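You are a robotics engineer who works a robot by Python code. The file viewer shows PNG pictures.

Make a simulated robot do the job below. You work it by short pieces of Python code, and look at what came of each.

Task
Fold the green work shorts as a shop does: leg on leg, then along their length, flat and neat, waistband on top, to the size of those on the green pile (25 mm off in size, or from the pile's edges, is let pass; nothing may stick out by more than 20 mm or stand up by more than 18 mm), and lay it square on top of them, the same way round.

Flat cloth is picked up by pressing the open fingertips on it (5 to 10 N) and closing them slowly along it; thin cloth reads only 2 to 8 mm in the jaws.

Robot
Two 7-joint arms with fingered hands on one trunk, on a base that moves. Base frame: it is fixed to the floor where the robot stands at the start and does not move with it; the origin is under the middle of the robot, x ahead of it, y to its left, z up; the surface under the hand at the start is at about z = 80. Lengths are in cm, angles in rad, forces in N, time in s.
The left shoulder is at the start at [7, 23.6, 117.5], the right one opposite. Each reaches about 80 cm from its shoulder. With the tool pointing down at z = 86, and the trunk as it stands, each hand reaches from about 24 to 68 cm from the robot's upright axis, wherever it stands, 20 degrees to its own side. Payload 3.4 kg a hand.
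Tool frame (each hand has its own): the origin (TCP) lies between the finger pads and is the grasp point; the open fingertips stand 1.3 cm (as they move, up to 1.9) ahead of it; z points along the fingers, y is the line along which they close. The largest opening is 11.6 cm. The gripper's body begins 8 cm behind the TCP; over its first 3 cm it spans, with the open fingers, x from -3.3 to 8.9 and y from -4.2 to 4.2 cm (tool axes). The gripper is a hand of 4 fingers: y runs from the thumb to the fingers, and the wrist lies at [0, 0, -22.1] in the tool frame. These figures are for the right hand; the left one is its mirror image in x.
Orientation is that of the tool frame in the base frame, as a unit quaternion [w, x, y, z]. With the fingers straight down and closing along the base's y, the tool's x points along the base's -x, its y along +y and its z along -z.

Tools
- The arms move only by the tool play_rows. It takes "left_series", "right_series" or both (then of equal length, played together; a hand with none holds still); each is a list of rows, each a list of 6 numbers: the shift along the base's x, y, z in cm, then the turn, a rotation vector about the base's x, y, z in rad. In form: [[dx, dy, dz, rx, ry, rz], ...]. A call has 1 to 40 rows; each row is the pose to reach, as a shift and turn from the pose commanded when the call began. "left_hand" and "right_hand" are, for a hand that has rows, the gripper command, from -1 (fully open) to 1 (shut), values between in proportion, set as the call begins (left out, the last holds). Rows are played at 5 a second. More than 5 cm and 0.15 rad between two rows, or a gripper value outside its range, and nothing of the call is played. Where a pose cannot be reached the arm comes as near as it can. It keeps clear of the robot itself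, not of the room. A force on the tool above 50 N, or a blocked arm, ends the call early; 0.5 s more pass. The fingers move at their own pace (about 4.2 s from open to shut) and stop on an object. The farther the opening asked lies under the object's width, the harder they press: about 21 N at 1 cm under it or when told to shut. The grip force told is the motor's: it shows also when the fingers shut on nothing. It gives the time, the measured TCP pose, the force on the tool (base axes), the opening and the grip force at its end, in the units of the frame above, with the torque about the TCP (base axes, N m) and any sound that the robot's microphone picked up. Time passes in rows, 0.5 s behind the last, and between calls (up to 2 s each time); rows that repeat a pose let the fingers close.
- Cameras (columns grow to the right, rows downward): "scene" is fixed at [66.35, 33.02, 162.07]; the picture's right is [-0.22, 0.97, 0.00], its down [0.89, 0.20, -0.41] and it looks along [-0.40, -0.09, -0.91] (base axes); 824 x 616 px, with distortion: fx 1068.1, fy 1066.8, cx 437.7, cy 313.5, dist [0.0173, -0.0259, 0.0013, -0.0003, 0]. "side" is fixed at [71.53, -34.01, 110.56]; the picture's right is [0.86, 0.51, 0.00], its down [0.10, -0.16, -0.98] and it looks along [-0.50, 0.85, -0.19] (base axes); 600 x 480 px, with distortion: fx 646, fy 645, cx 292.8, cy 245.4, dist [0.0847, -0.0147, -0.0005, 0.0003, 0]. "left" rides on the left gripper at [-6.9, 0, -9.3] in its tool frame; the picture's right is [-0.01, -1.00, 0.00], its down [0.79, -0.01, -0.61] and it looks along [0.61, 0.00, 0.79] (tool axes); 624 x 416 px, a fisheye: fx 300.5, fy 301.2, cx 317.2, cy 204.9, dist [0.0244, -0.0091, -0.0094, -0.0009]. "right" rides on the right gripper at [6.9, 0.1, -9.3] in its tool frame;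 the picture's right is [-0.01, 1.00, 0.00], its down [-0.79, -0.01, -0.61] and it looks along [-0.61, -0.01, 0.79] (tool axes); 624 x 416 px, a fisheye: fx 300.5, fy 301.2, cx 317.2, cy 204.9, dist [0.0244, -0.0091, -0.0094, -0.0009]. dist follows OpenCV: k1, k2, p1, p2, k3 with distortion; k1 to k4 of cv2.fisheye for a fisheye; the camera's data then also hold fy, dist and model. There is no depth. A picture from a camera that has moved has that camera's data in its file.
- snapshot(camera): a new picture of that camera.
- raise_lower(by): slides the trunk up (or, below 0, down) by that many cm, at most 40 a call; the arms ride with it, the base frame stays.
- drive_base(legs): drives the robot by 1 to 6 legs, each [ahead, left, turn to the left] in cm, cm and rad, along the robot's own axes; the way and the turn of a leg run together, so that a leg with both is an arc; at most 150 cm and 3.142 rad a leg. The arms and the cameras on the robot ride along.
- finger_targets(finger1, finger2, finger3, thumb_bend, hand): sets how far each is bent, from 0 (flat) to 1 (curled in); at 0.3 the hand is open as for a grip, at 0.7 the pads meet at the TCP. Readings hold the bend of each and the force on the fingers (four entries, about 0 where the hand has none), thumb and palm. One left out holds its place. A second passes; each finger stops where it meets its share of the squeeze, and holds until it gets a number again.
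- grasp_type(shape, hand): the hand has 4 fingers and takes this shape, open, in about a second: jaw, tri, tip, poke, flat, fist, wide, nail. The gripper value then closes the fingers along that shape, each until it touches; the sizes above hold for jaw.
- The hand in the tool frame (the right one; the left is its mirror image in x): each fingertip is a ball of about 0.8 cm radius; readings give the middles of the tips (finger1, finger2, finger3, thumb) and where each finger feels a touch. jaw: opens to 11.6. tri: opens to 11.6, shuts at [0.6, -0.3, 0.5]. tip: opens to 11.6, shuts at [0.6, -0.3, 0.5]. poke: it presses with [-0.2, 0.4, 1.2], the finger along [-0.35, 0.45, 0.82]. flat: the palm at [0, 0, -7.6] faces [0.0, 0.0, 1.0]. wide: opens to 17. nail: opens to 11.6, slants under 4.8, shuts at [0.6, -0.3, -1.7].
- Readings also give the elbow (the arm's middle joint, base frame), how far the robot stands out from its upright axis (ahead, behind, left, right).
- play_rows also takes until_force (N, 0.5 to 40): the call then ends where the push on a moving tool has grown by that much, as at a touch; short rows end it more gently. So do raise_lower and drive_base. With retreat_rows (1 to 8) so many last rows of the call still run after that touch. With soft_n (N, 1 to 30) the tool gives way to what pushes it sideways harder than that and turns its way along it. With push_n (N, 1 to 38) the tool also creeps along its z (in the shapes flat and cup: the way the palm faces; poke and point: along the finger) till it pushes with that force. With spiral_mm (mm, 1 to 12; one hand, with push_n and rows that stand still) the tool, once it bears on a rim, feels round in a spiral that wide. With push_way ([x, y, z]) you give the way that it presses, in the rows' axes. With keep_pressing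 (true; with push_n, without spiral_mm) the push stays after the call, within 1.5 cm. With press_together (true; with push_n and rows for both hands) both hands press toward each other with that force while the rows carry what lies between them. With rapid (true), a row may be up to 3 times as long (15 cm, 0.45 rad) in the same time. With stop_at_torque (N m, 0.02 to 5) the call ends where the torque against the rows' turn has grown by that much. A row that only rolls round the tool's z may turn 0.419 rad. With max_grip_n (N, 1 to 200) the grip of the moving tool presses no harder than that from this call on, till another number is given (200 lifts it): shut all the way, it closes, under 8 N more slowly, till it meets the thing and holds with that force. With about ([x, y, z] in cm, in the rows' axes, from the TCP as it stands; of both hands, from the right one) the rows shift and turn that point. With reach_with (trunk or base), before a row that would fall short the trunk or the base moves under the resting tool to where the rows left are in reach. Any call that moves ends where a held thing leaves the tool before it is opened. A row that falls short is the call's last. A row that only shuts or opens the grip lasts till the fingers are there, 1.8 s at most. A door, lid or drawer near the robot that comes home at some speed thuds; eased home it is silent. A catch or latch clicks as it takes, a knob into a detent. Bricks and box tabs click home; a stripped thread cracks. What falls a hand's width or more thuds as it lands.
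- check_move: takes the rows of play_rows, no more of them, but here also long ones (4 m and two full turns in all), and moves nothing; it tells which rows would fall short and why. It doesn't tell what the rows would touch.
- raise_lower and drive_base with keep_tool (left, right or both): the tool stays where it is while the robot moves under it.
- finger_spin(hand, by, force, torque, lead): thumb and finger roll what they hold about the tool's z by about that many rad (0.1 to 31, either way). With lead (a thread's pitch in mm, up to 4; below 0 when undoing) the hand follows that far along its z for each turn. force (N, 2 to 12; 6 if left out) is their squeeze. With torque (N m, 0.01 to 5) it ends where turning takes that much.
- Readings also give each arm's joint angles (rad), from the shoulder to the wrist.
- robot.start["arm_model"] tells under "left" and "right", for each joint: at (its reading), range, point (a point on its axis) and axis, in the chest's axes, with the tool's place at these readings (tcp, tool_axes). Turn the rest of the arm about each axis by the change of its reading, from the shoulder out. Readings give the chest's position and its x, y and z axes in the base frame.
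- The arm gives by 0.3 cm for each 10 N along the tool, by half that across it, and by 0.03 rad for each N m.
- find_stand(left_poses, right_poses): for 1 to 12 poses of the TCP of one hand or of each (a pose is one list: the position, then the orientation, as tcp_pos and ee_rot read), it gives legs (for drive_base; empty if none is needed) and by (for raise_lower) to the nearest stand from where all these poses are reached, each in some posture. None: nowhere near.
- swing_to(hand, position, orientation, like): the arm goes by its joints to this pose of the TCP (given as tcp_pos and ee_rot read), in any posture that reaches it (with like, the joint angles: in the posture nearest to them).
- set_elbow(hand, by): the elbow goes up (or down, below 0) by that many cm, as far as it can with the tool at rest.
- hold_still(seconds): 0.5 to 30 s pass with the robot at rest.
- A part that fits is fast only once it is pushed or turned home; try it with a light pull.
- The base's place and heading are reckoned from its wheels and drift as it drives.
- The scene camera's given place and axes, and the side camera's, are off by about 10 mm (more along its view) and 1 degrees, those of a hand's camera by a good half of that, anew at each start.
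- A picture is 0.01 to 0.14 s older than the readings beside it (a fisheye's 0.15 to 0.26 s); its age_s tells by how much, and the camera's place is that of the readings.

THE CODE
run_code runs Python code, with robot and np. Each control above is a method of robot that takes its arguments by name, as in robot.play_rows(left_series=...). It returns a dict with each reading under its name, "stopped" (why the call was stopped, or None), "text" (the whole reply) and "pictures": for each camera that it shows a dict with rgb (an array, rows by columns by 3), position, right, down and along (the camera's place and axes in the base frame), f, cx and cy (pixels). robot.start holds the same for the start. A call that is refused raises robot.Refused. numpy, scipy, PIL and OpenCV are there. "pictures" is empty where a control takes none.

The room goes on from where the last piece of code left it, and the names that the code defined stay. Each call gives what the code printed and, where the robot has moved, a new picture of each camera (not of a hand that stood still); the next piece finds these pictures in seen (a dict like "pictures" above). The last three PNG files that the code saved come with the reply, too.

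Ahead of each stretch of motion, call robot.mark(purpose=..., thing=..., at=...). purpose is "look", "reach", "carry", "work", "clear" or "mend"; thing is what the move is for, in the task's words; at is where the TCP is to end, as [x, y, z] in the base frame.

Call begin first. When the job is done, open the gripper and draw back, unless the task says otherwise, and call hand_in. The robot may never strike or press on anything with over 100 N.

Request:
begin()

```text
The code runs in /workdir/runs/start0.
time_s: 0.0
left_tcp_pos: [36.06, 47.08, 103.83]
left_ee_rot: [0.0, -0.001, 1.0, -0.001]
left_wrist_force: [0.0, 0.0, 0.0]
left_wrist_torque: [0.0, 0.0, 0.0]
left_opening: 11.59
left_grasp_force: 0.0
left_shape: jaw
left_bend: [0.3, 0.3, 0.3, 0.3]
left_finger forces: [0.1, 0.1, 0.0, 0.0, 0.0, 0.1]
left_fingertips: [[-1.91, 6.58, 0.54], [1.87, 6.58, 0.53], [1.89, -6.61, 0.43], [-1.93, -6.54, 0.57]]
left_joint angles: [-1.005, 1.459, 1.318, 1.913, 1.618, -1.881, 1.817]
left_elbow: [7.1, 51.1, 116.7]
right_tcp_pos: [34.42, 5.74, 111.44]
right_ee_rot: [-0.001, 0.0, 1.0, -0.001]
right_wrist_force: [0.0, 0.0, 0.0]
right_wrist_torque: [0.0, 0.0, 0.0]
right_opening: 11.59
right_grasp_force: 0.1
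right_shape: jaw
right_bend: [0.3, 0.3, 0.3, 0.3]
right_finger forces: [0.1, 0.1, 0.0, 0.0, 0.0, 0.0]
right_fingertips: [[1.91, 6.52, 0.48], [-1.89, 6.55, 0.49], [-1.87, -6.56, 0.48], [1.83, -6.58, 0.46]]
right_joint angles: [1.963, 0.134, -1.433, 1.672, 1.979, -1.709, 0.024]
right_elbow: [32.3, -24.4, 128.4]
trunk travel left (down, up): [-68.2, 25.8]
robot x, y, heading: [-0.16, -0.04, 0.003]
stands out: [46.0, 26.0, 57.0, 30.0]
chest position: [0.24, 0.21, 117.48]
chest axes: [[1.0, 0.0, -0.0021], [0.0, 1.0, -0.0018], [0.0021, 0.0018, 1.0]]
at 0 s; pictures: scene, right, left, side
```

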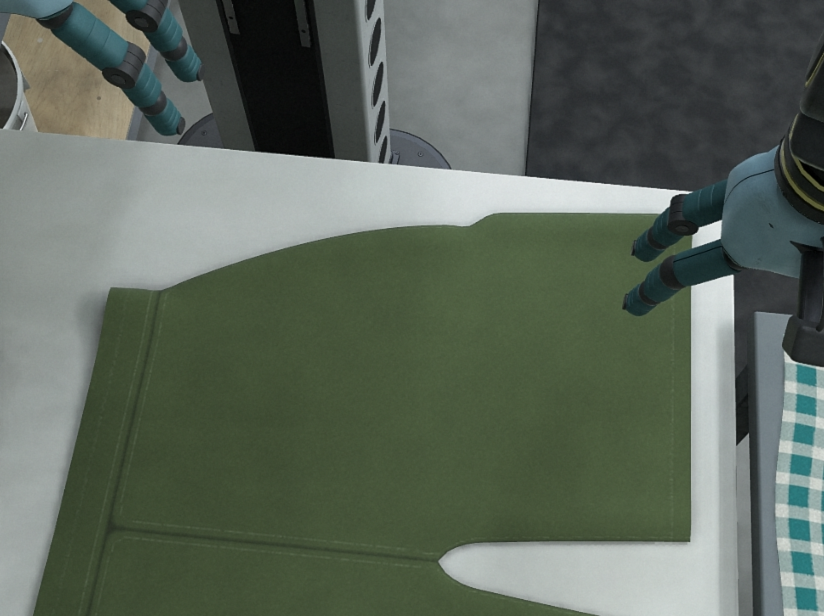

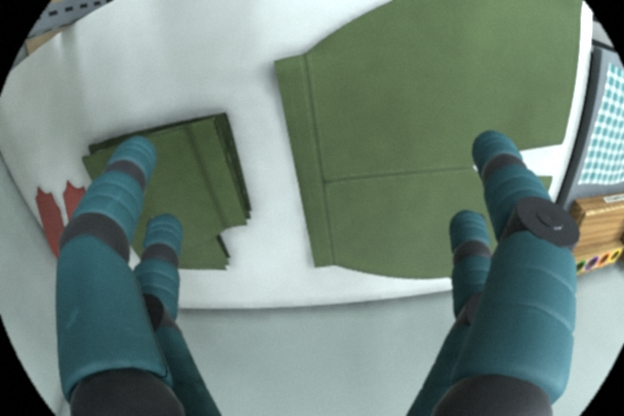

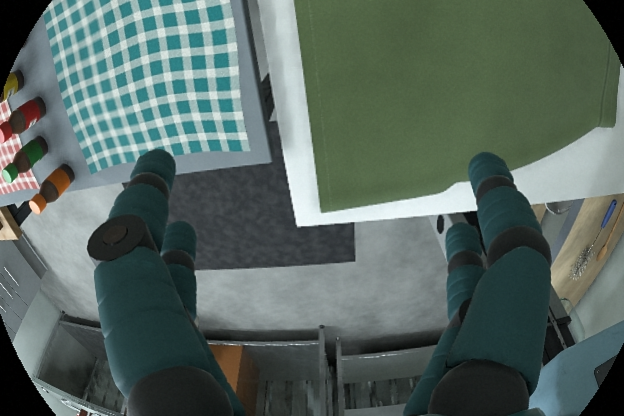

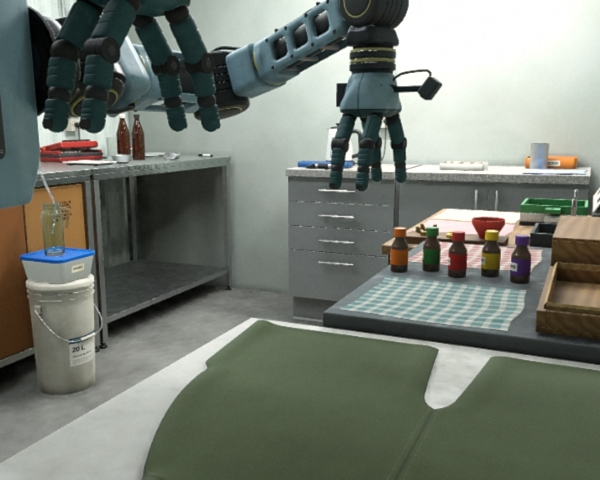

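```python
import numpy as np, cv2, os
from PIL import Image
S=robot.start
print(S.keys())
for k,p in S['pictures'].items():
    print(k,{a:(b if a!='rgb' else b.shape) for a,b in p.items()})
print(S['arm_model'])
print(os.getcwd(), os.listdir('.'))
def save(img,name,scale=1):
    im=Image.fromarray(img)
    if scale!=1: im=im.resize((int(im.width*scale),int(im.height*scale)),Image.LANCZOS)
    im.save(name)
save(S['pictures']['right']['rgb'],'r0.png',2.5)
save(S['pictures']['left']['rgb'],'l0.png',2.5)
```

```text
dict_keys(['stopped', 'text', 'time_s', 'left_tcp_pos', 'left_ee_rot', 'left_wrist_force', 'left_wrist_torque', 'left_opening', 'left_grasp_force', 'left_shape', 'left_bend', 'left_finger forces', 'left_fingertips', 'left_joint angles', 'left_elbow', 'right_tcp_pos', 'right_ee_rot', 'right_wrist_force', 'right_wrist_torque', 'right_opening', 'right_grasp_force', 'right_shape', 'right_bend', 'right_finger forces', 'right_fingertips', 'right_joint angles', 'right_elbow', 'trunk travel left (down, up)', 'robot x, y, heading', 'stands out', 'chest position', 'chest axes', 'pictures', 'arm_model'])
scene {'position': array([ 66.35,  33.02, 162.07]), 'right': array([-0.2221,  0.975 ,  0.    ]), 'down': array([ 0.8886,  0.2024, -0.4116]), 'along': array([-0.4013, -0.0914, -0.9114]), 'f': 1068.1, 'cx': 437.7, 'cy': 313.5, 'fy': 1066.8, 'dist': array([ 0.0173, -0.0259,  0.0013, -0.0003,  0.    ]), 'model': 'radial', 'age_s': 0.062, 'rgb': (616, 824, 3)}
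right {'position': array([ 27.45,   5.7 , 120.74]), 'right': array([ 0.01  ,  1.    , -0.0011]), 'down': array([ 0.7949, -0.0073,  0.6067]), 'along': array([ 0.6067, -0.0069, -0.7949]), 'f': 300.5, 'cx': 317.2, 'cy': 204.9, 'fy': 301.2, 'dist': array([ 0.0244, -0.0091, -0.0094, -0.0009]), 'model': 'fisheye', 'age_s': 0.167, 'rgb': (416, 624, 3)}
left {'position': array([ 42.95,  47.23, 113.07]), 'right': array([ 9.800e-03, -9.999e-01,  6.000e-04]), 'down': array([-0.7951, -0.0075,  0.6064]), 'along': array([-0.6063, -0.0064, -0.7952]), 'f': 300.5, 'cx': 317.2, 'cy': 204.9, 'fy': 301.2, 'dist': array([ 0.0244, -0.0091, -0.0094, -0.0009]), 'model': 'fisheye', 'age_s': 0.224, 'rgb': (416, 624, 3)}
side {'position': array([ 71.53, -34.01, 110.56]), 'right': array([0.861 , 0.5086, 0.    ]), 'down': array([ 0.0957, -0.162 , -0.9821]), 'along': array([-0.4996,  0.8456, -0.1881]), 'f': 646.0, 'cx': 292.8, 'cy': 245.4, 'fy': 645.0, 'dist': array([ 0.0847, -0.0147, -0.0005,  0.0003,  0.    ]), 'model': 'radial', 'age_s': 0.07, 'rgb': (480, 600, 3)}
{'left': {'at': [-1.00566, 1.4584, 1.31755, 1.91323, 1.61705, -1.88059, 1.81741], 'range': [[-1.15192, 2.96706], [-0.40143, 2.56563], [-2.56563, 2.56563], [0.03491, 2.51327], [-2.86234, 2.86234], [-2.00713, 2.00713], [-3.00197, 3.00197]], 'point': [[6.76, 16.7, 0.05], [6.76, 23.39, 0.07], [5.98, 31.55, -0.41], [6.88, 50.88, -0.66], [16.5, 51.42, 2.47], [35.54, 46.64, 8.81], [35.56, 46.65, 3.32]], 'axis': [[0.0, -1.0, -0.0018], [0.5372, 0.0015, -0.8434], [0.0946, -0.9938, 0.0585], [0.3101, -0.0264, -0.9503], [-0.9228, 0.2319, -0.3076], [-0.2426, -0.9701, -0.0036], [-0.0036, -0.0028, 1.0]], 'slides': [False, False, False, False, False, False, False], 'tcp': [35.62, 46.7, -13.33], 'tool_axes': [[-1.0, -0.0016, -0.0036], [-0.0016, 1.0, 0.0028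], [0.0036, 0.0028, -1.0]]}, 'right': {'at': [1.9628, 0.13352, -1.43309, 1.67237, 1.97938, -1.7085, 0.02409], 'range': [[-1.15192, 2.96706], [-0.40143, 2.56563], [-2.56563, 2.56563], [0.03491, 2.51327], [-2.86234, 2.86234], [-2.00713, 2.00713], [-3.00197, 3.00197]], 'point': [[6.76, -17.13, -0.01], [6.76, -23.82, -0.02], [14.27, -24.92, 3.1], [31.99, -24.67, 10.89], [34.38, -15.15, 13.39], [33.88, 5.28, 16.27], [33.9, 5.29, 10.77]], 'axis': [[0.0, -1.0, -0.0018], [0.3839, 0.0017, -0.9234], [0.9152, -0.1339, 0.3802], [-0.3971, -0.1377, 0.9074], [-0.0241, 0.9899, 0.1397], [0.9997, 0.0239, 0.0033], [0.0032, 0.0025, -1.0]], 'slides': [False, False, False, False, False, False, False], 'tcp': [33.95, 5.33, -5.87], 'tool_axes': [[-1.0, 0.0001, -0.0032], [0.0001, 1.0, 0.0025], [0.0032, 0.0025, -1.0]]}}
/workdir/runs/start0 ['now.json', '.link', '.new', '.mark', '.shown', 'printed.txt', 'pics']
at 0 s; pictures: r0.png, l0.png
```

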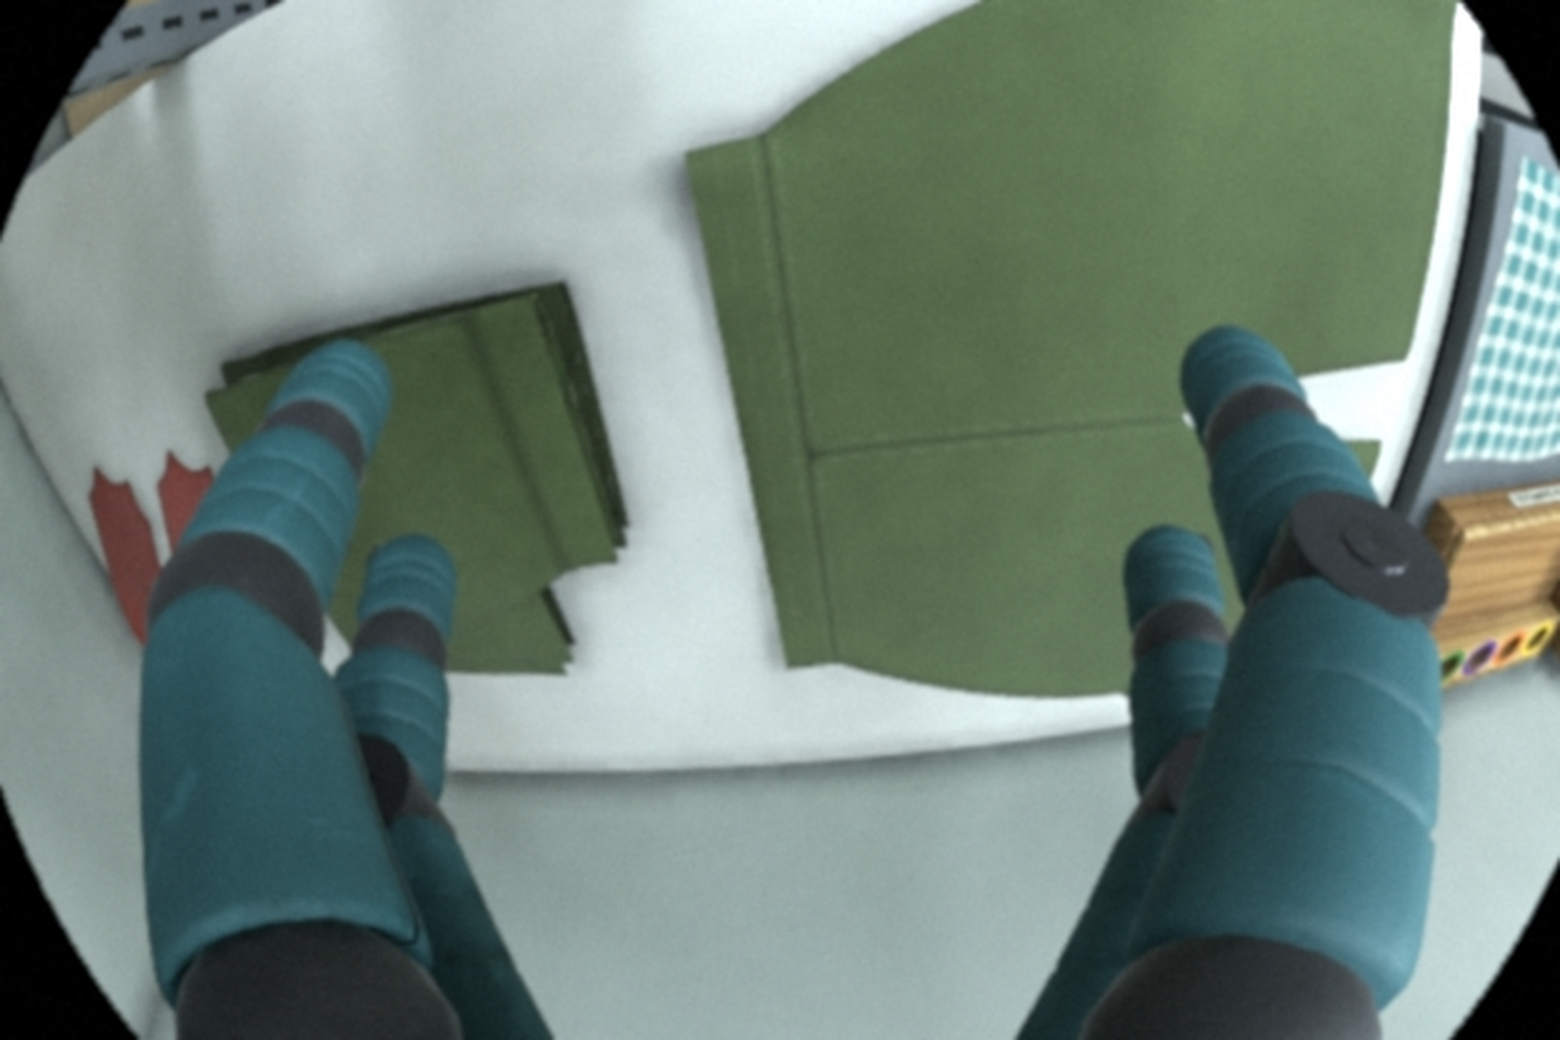

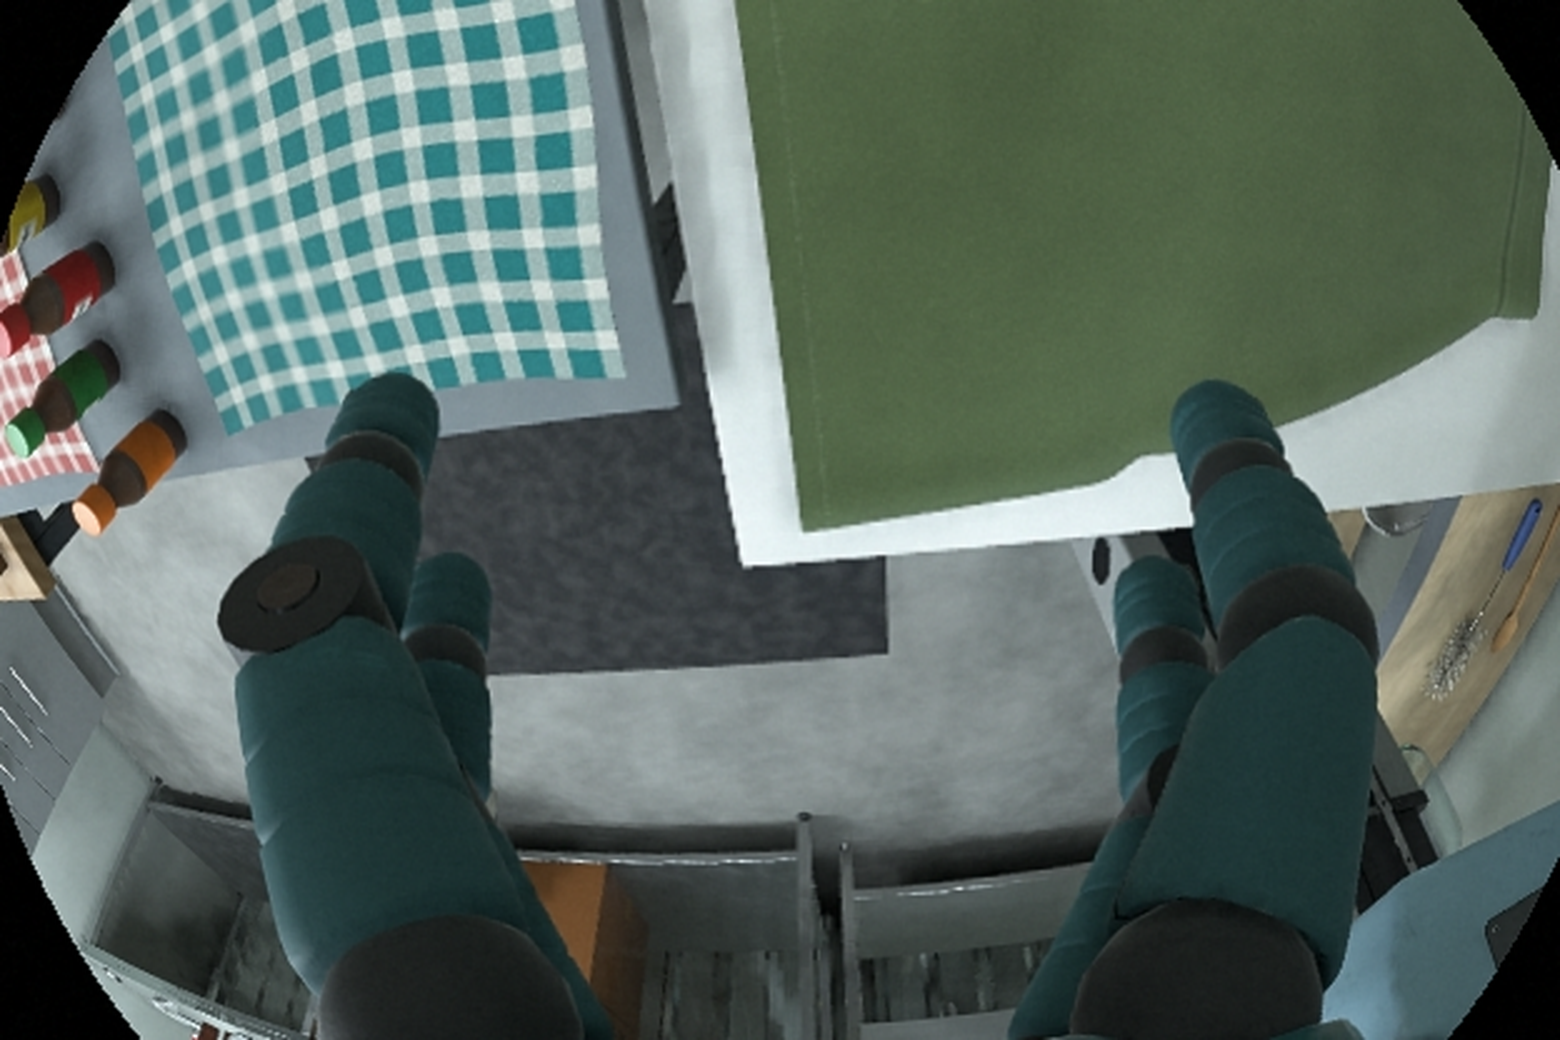

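```python
def project(p,P):
    P=np.asarray(P,float); sh=P.shape[:-1]; P=P.reshape(-1,3)
    R=np.array([p['right'],p['down'],p['along']])
    c=(P-p['position'])@R.T
    d=np.array(p['dist'],float)
    if p['model']=='fisheye':
        r=np.hypot(c[:,0],c[:,1]); th=np.arctan2(r,c[:,2])
        thd=th*(1+d[0]*th**2+d[1]*th**4+d[2]*th**6+d[3]*th**8)
        s=thd/np.maximum(r,1e-9)
        u=p['f']*c[:,0]*s+p['cx']; v=p['fy']*c[:,1]*s+p['cy']
        bad=th>1.3
    else:
        x=c[:,0]/c[:,2]; y=c[:,1]/c[:,2]; r2=x*x+y*y
        k=1+d[0]*r2+d[1]*r2**2+d[4]*r2**3
        xd=x*k+2*d[2]*x*y+d[3]*(r2+2*x*x); yd=y*k+d[2]*(r2+2*y*y)+2*d[3]*x*y
        u=p['f']*xd+p['cx']; v=p['fy']*yd+p['cy']
        bad=(c[:,2]<=0)|(r2>1)
    u[bad]=-1e4; v[bad]=-1e4
    return np.stack([u,v],-1).reshape(*sh,2)
def ray(p,u,v):
    K=np.array([[p['f'],0,p['cx']],[0,p['fy'],p['cy']],[0,0,1]])
    pt=np.array([[[u,v]]],float)
    if p['model']=='fisheye': n=cv2.fisheye.undistortPoints(pt,K,np.array(p['dist'],float))
    else: n=cv2.undistortPoints(pt,K,np.array(p['dist'],float))
    x,y=n[0,0]
    d=x*np.array(p['right'])+y*np.array(p['down'])+np.array(p['along'])
    return d/np.linalg.norm(d)
def onz(p,u,v,z=80):
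    d=ray(p,u,v); o=np.array(p['position']); return o+d*(z-o[2])/d[2]
def tri(obs):
    A=np.zeros((3,3));b=np.zeros(3)
    for p,u,v in obs:
        d=ray(p,u,v);M=np.eye(3)-np.outer(d,d);A+=M;b+=M@np.array(p['position'])
    X=np.linalg.solve(A,b)
    return X,[np.linalg.norm(np.cross(X-np.array(p['position']),ray(p,u,v))) for p,u,v in obs]
def ortho(p,z=80,xr=(10,105),yr=(-65,65),s=10,grid=True,gain=1.0):
    # picture: up = +x, left = +y
    xs=np.arange(xr[1],xr[0],-1/s); ys=np.arange(yr[1],yr[0],-1/s)
    X,Y=np.meshgrid(xs,ys,indexing='ij')
    uv=project(p,np.stack([X,Y,np.full_like(X,z)],-1)).astype(np.float32)
    img=cv2.remap(p['rgb'],uv[...,0],uv[...,1],cv2.INTER_CUBIC)
    img=np.clip(img.astype(float)*gain,0,255).astype(np.uint8)
    if grid:
        ov=img.copy()
        for x in range(int(np.ceil(xr[0]/5)*5),int(xr[1])+1,5):
            r=int(round((xr[1]-x)*s)); cv2.line(ov,(0,r),(img.shape[1],r),(255,255,0) if x%10==0 else (120,200,255),1)
        for y in range(int(np.ceil(yr[0]/5)*5),int(yr[1])+1,5):
            c=int(round((yr[1]-y)*s)); cv2.line(ov,(c,0),(c,img.shape[0]),(255,255,0) if y%10==0 else (120,200,255),1)
        img=cv2.addWeighted(img,0.72,ov,0.28,0)
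        for x in range(int(np.ceil(xr[0]/10)*10),int(xr[1])+1,10):
            cv2.putText(img,str(x),(2,int((xr[1]-x)*s)-2),0,0.5,(255,0,0),2)
        for y in range(int(np.ceil(yr[0]/10)*10),int(yr[1])+1,10):
            cv2.putText(img,str(y),(int((yr[1]-y)*s)+2,14),0,0.5,(255,0,0),2)
    return img
P0=S['pictures']
save(ortho(P0['right']),'o_r.png'); save(ortho(P0['scene']),'o_s.png'); save(ortho(P0['side']),'o_d.png')
```

```text
at 0 s; pictures: o_r.png, o_s.png, o_d.png
```

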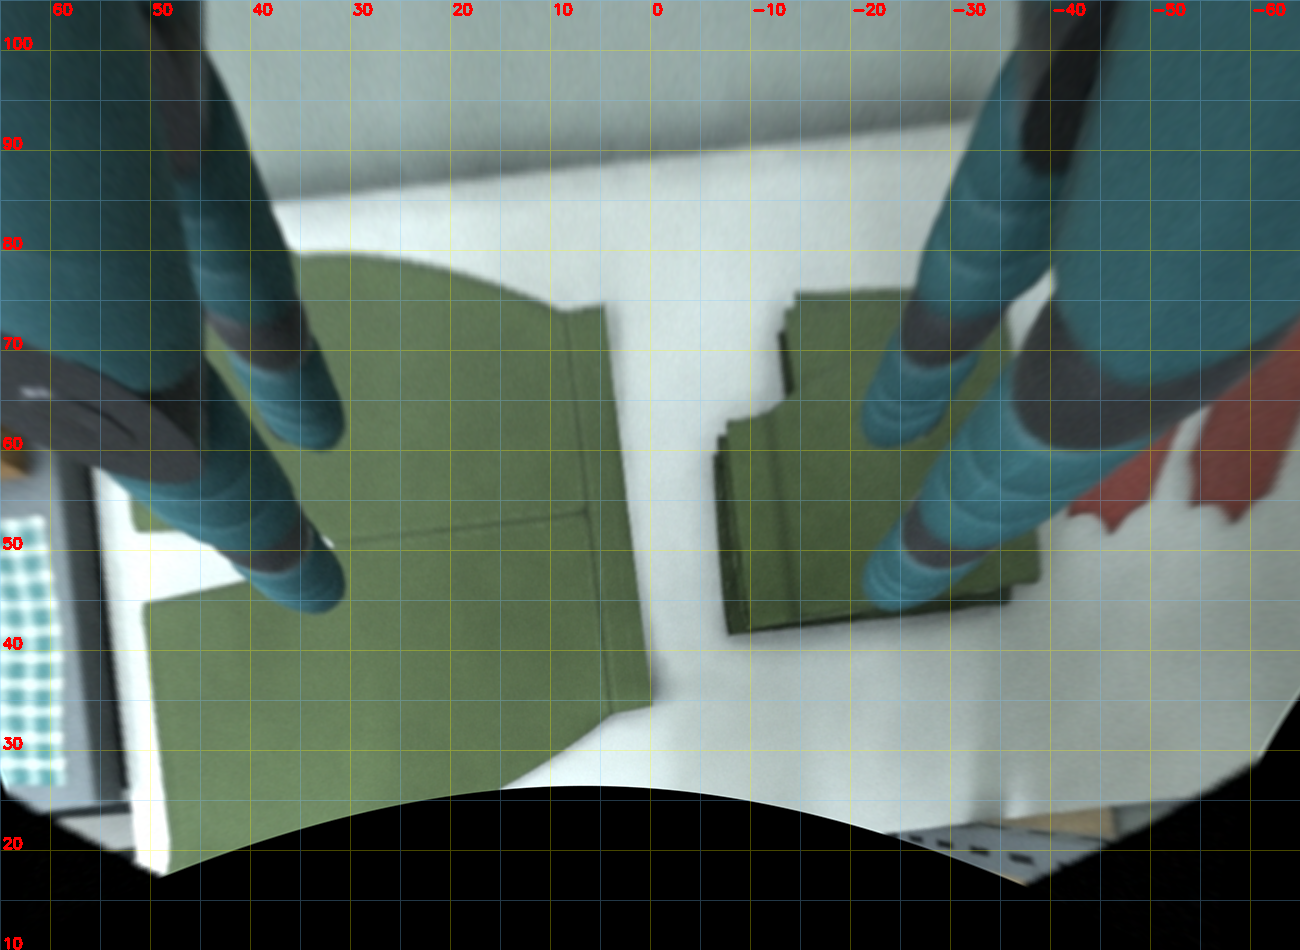

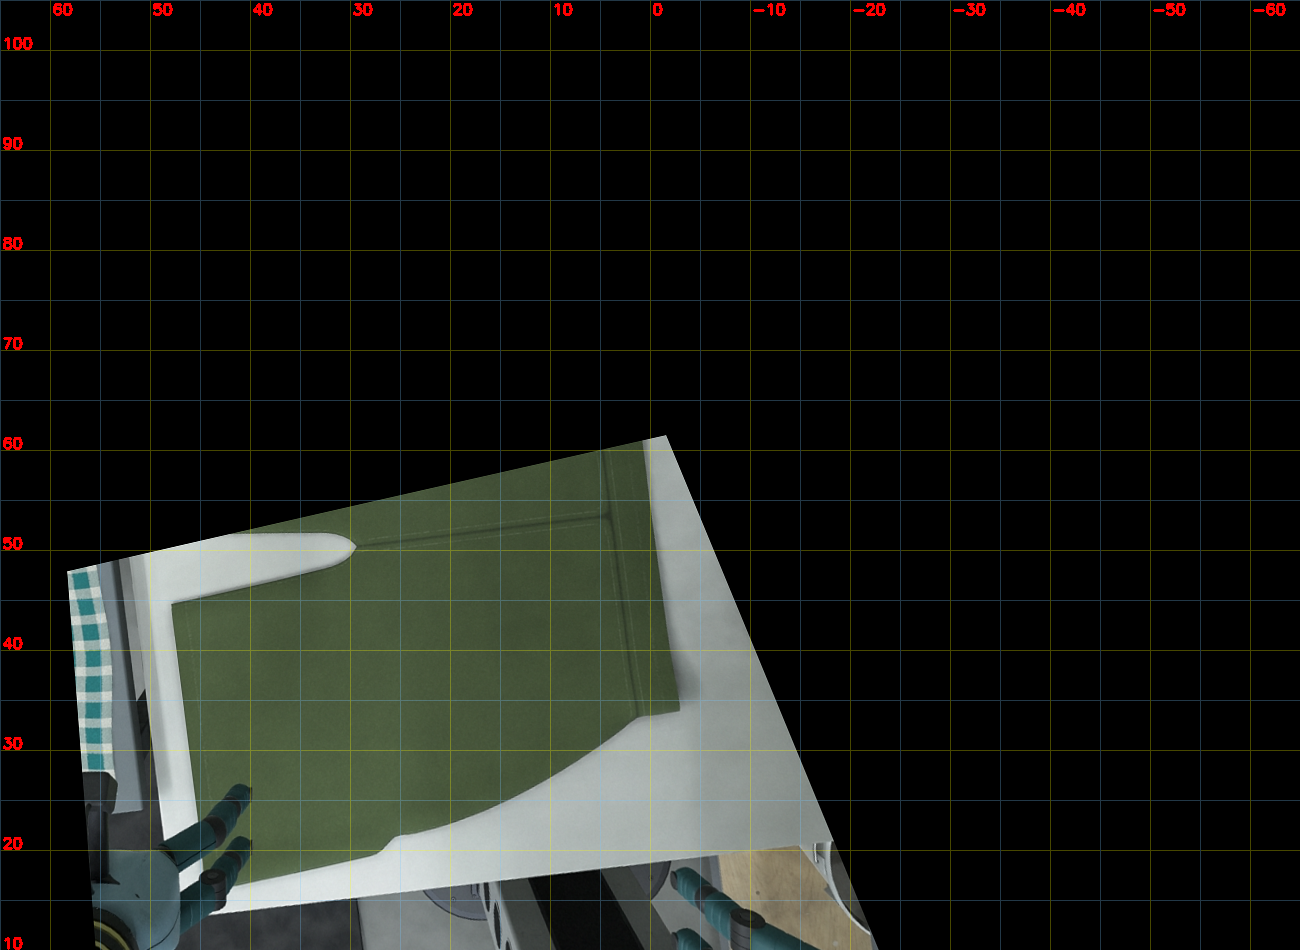

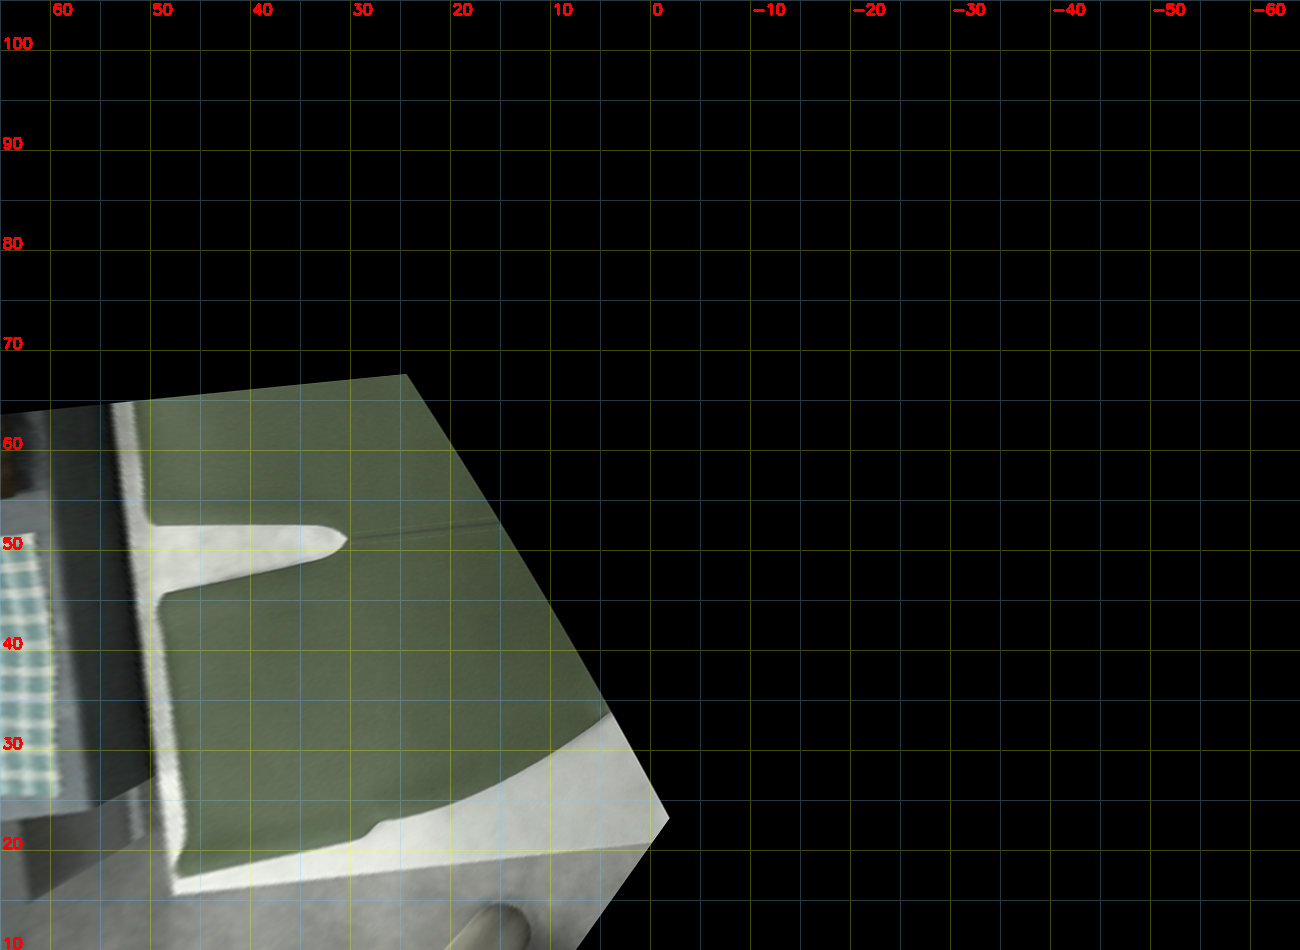

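```python
def snap(cam,n=1):
    ims=[]
    for i in range(n):
        r=robot.snapshot(camera=cam); p=dict(r['pictures'][cam]); ims.append(p['rgb'].astype(float))
    p['rgb']=np.clip(np.mean(ims,0)+0.5,0,255).astype(np.uint8)
    return p
def crop(p,u0,v0,u1,v1,s,gain=1.0,gamma=1.0,ticks=20):
    im=p['rgb'][v0:v1,u0:u1].astype(float)/255
    im=(np.clip(im*gain,0,1)**gamma*255).astype(np.uint8)
    im=cv2.resize(im,None,fx=s,fy=s,interpolation=cv2.INTER_CUBIC)
    for u in range((u0//ticks+1)*ticks,u1,ticks):
        c=int((u-u0+0.5)*s); cv2.line(im,(c,0),(c,8),(255,0,0),1); cv2.putText(im,str(u),(c-12,20),0,0.4,(255,0,0),1)
    for v in range((v0//ticks+1)*ticks,v1,ticks):
        c=int((v-v0+0.5)*s); cv2.line(im,(0,c),(8,c),(255,0,0),1); cv2.putText(im,str(v),(10,c+4),0,0.4,(255,0,0),1)
    return im
save(crop(P0['right'],70,100,270,285,6,gain=1.5),'c1.png')
save(crop(P0['scene'],0,0,824,616,2,gain=1.2,gamma=0.8,ticks=50),'c2.png')
save(crop(P0['side'],0,0,600,480,2.5,gain=1.1,gamma=0.8,ticks=50),'c3.png')
```

```text
at 0 s; pictures: c1.png, c2.png, c3.png
```

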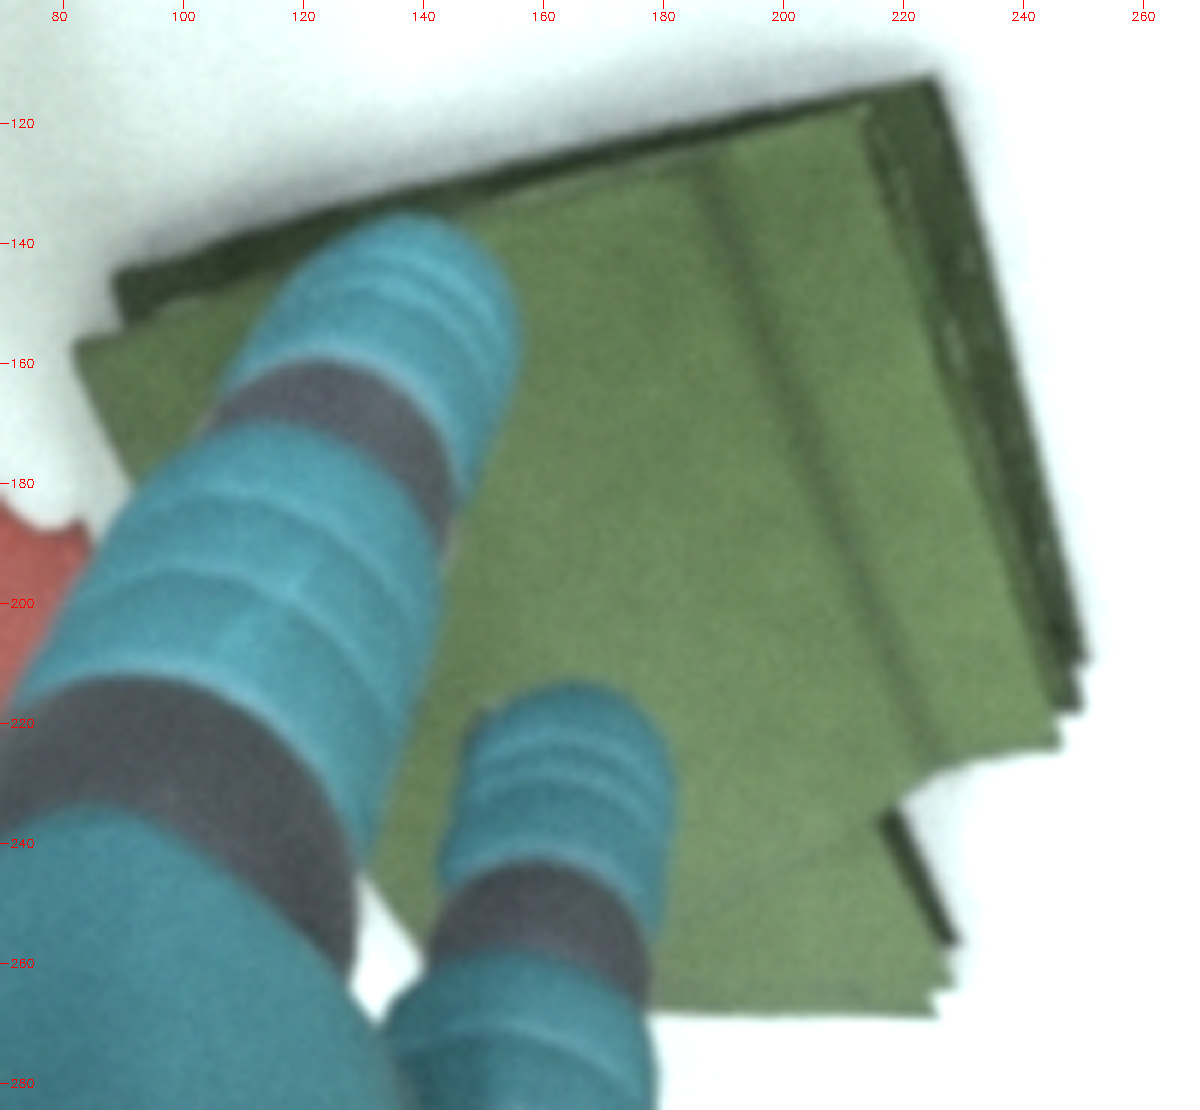

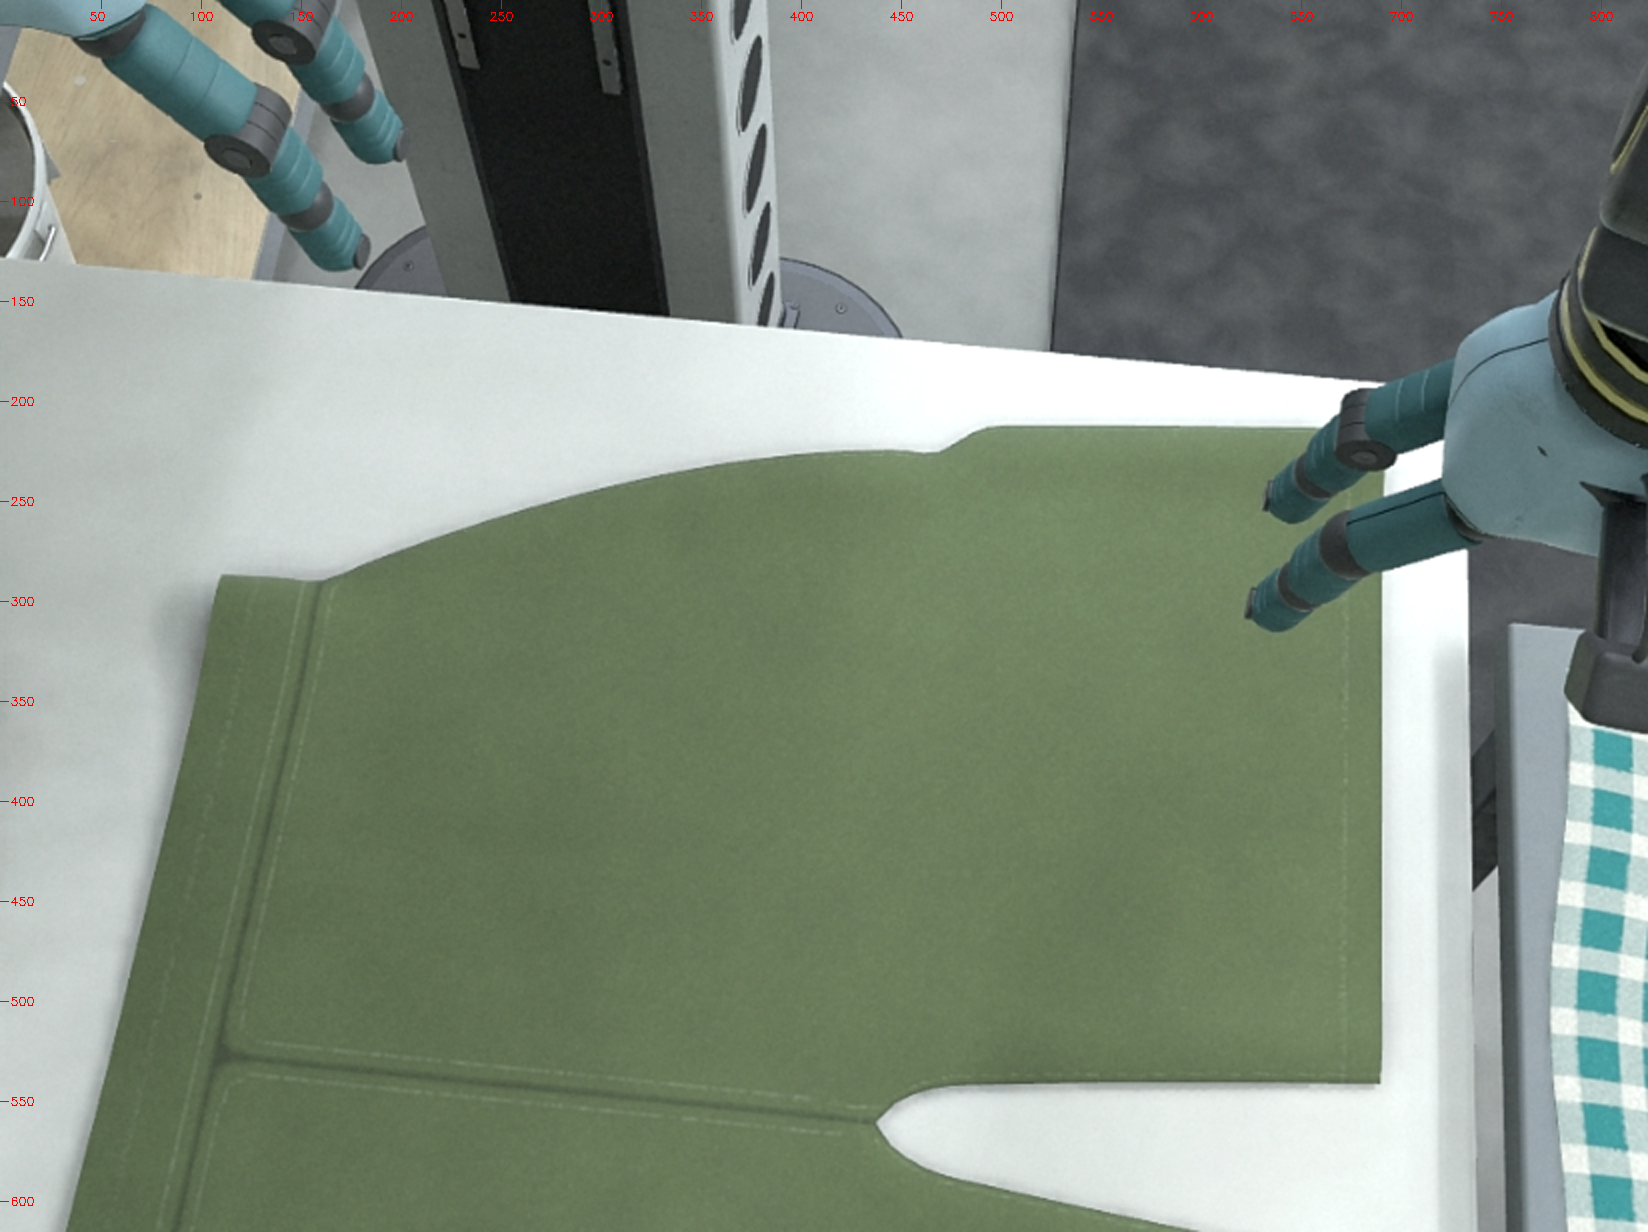

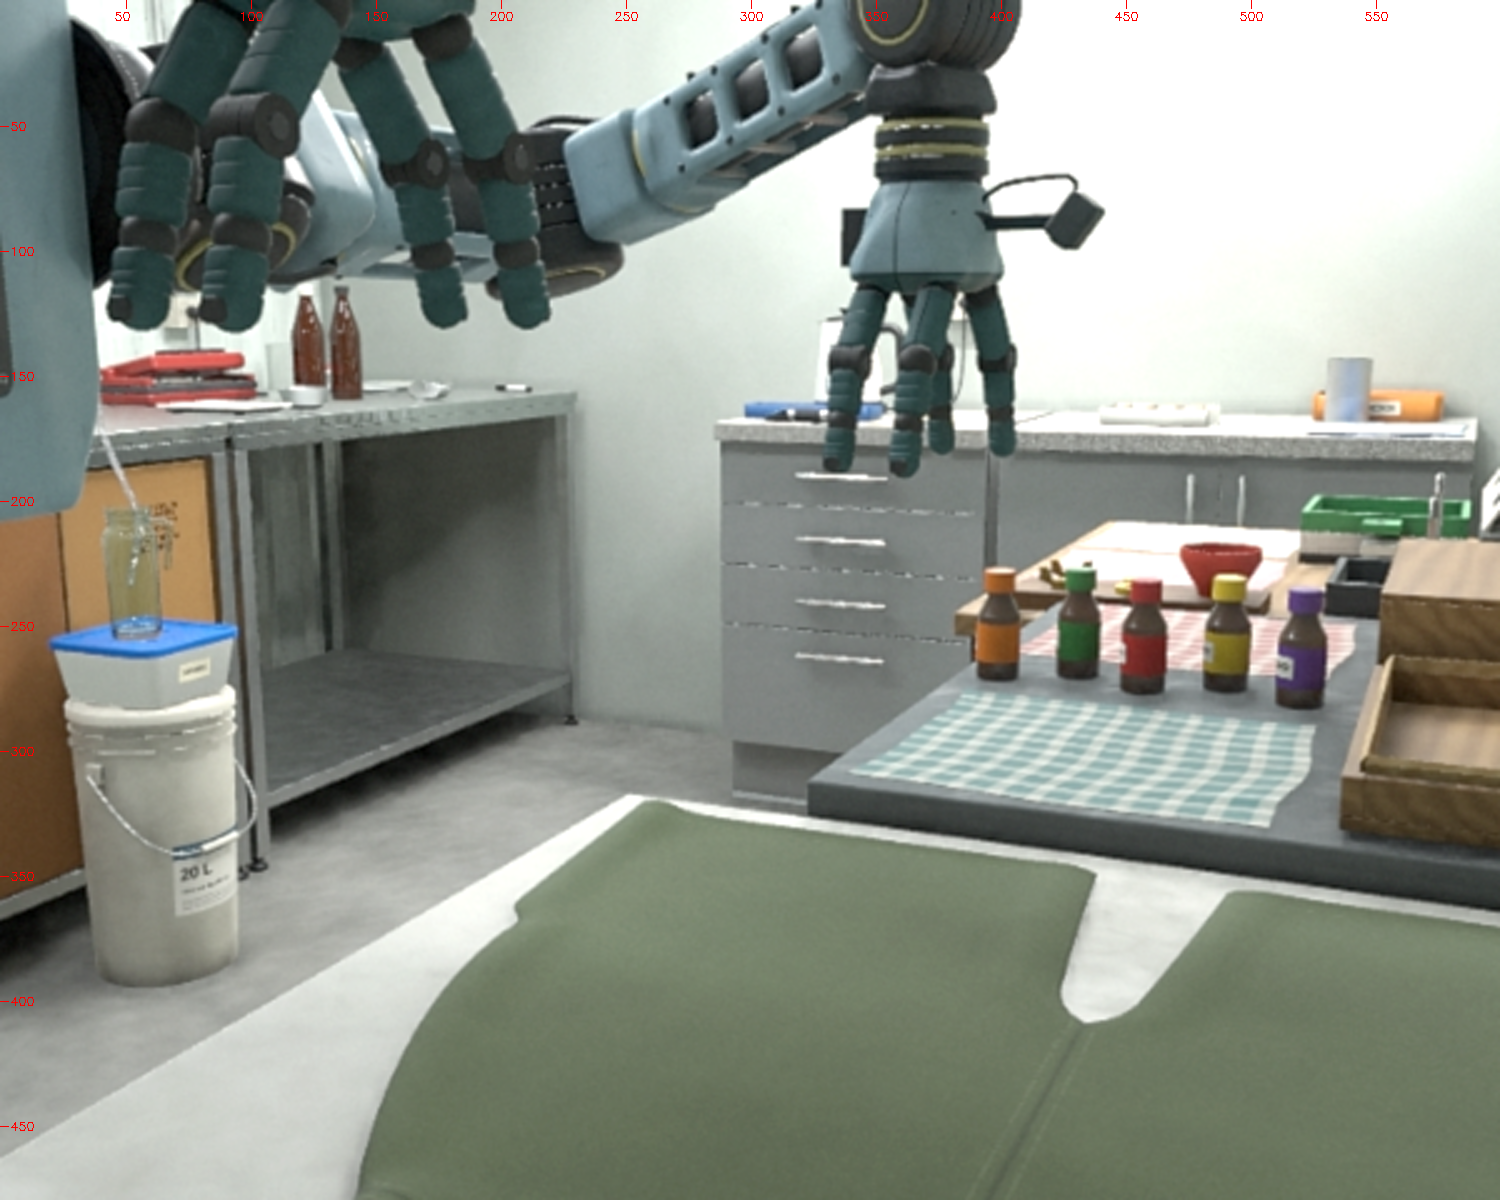

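```python
from scipy.optimize import least_squares
from scipy.spatial.transform import Rotation as Rot
def corr(p,c):
    q=dict(p); R=np.array([p['right'],p['down'],p['along']]).T
    R=Rot.from_matrix(R).as_matrix()
    q['position']=np.array(p['position'])+R@c[:3]
    R2=R@Rot.from_rotvec(c[3:]).as_matrix()
    q['right'],q['down'],q['along']=R2[:,0],R2[:,1],R2[:,2]
    return q
def qR(q): return Rot.from_quat([q[1],q[2],q[3],q[0]]).as_matrix()
def Rq(R):
    q=Rot.from_matrix(R).as_quat(); return [float(q[3]),float(q[0]),float(q[1]),float(q[2])]
def tips(r,h): return np.array(r[h+'_tcp_pos'])+np.array(r[h+'_fingertips'])@qR(r[h+'_ee_rot']).T
print(tips(S,'left'),tips(S,'right'))
for c in P0:
    print(c, np.round(project(P0[c],np.vstack([tips(S,'left'),tips(S,'right')])),1).tolist())
for nm,c,u,v in [('wn','scene',110.5,287.2),('wn','right',274.1,60.9),('wn','left',614.5,126.9),('J','scene',111.7,527.8),('J','right',324.5,182.5),
 ('hin','scene',689.8,541.2),('hin','right',562.5,143.7),('hin','side',438.1,349.3),('hon','left',321.3,212.5),('tc','left',297.3,226.5),('tc','side',251.7,317.7),('nt','left',439.7,192.9),('nt','scene',497,213),('wf','right',314.9,266.5)]:
    print(nm,c,np.round(onz(P0[c],u,v,80),1))
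save(crop(P0['left'],270,140,624,260,4,ticks=20),'c1.png')
save(crop(P0['right'],250,0,624,300,4,ticks=20),'c2.png')
```

```text
[[ 37.95683729  53.66271367 103.27683729]
 [ 34.17684483  53.65517369 103.28684483]
 [ 34.18322461  40.46538645 103.41322461]
 [ 38.00307725  40.54274615 103.27307725]] [[ 32.50903078  12.25903078 110.95078194]
 [ 36.30900312  12.28900312 110.93312199]
 [ 36.28904938  -0.82095062 110.9693819 ]
 [ 32.58909682  -0.84090318 110.99682181]]
scene [[886.1, 367.1], [889.3, 310.2], [672.0, 265.9], [664.3, 322.4], [218.5, 86.0], [198.6, 140.1], [-18.8, 96.8], [5.4, 46.0]]
right [[666.5, 186.0], [674.6, 163.2], [645.0, 153.9], [632.9, 182.6], [482.1, 155.8], [459.3, 227.1], [180.6, 229.3], [156.2, 160.6]]
left [[154.7, 154.3], [177.7, 226.3], [459.7, 229.9], [482.0, 156.1], [-10000.0, -10000.0], [-10000.0, -10000.0], [-10000.0, -10000.0], [-10000.0, -10000.0]]
side [[403.0, 173.4], [378.3, 172.4], [337.4, 178.3], [365.0, 180.7], [181.1, 116.7], [215.2, 116.9], [100.1, 114.5], [62.8, 114.0]]
wn scene [34.  -2.9 80. ]
wn right [34.5 -0.1 80. ]
wn left [34.6 -2.6 80. ]
J scene [53.5  4.3 80. ]
J right [54.   6.6 80. ]
hin scene [44.6 47.9 80. ]
hin right [44.7 51.  80. ]
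hin side [45.7 48.6 80. ]
hon left [16.4 46.4 80. ]
tc left [13.7 49.8 80. ]
tc side [15.8 47.5 80. ]
nt left [20.  29.6 80. ]
nt scene [19.6 27.7 80. ]
wf right [74.4  4.7 80. ]
at 0 s; pictures: c1.png, c2.png
```

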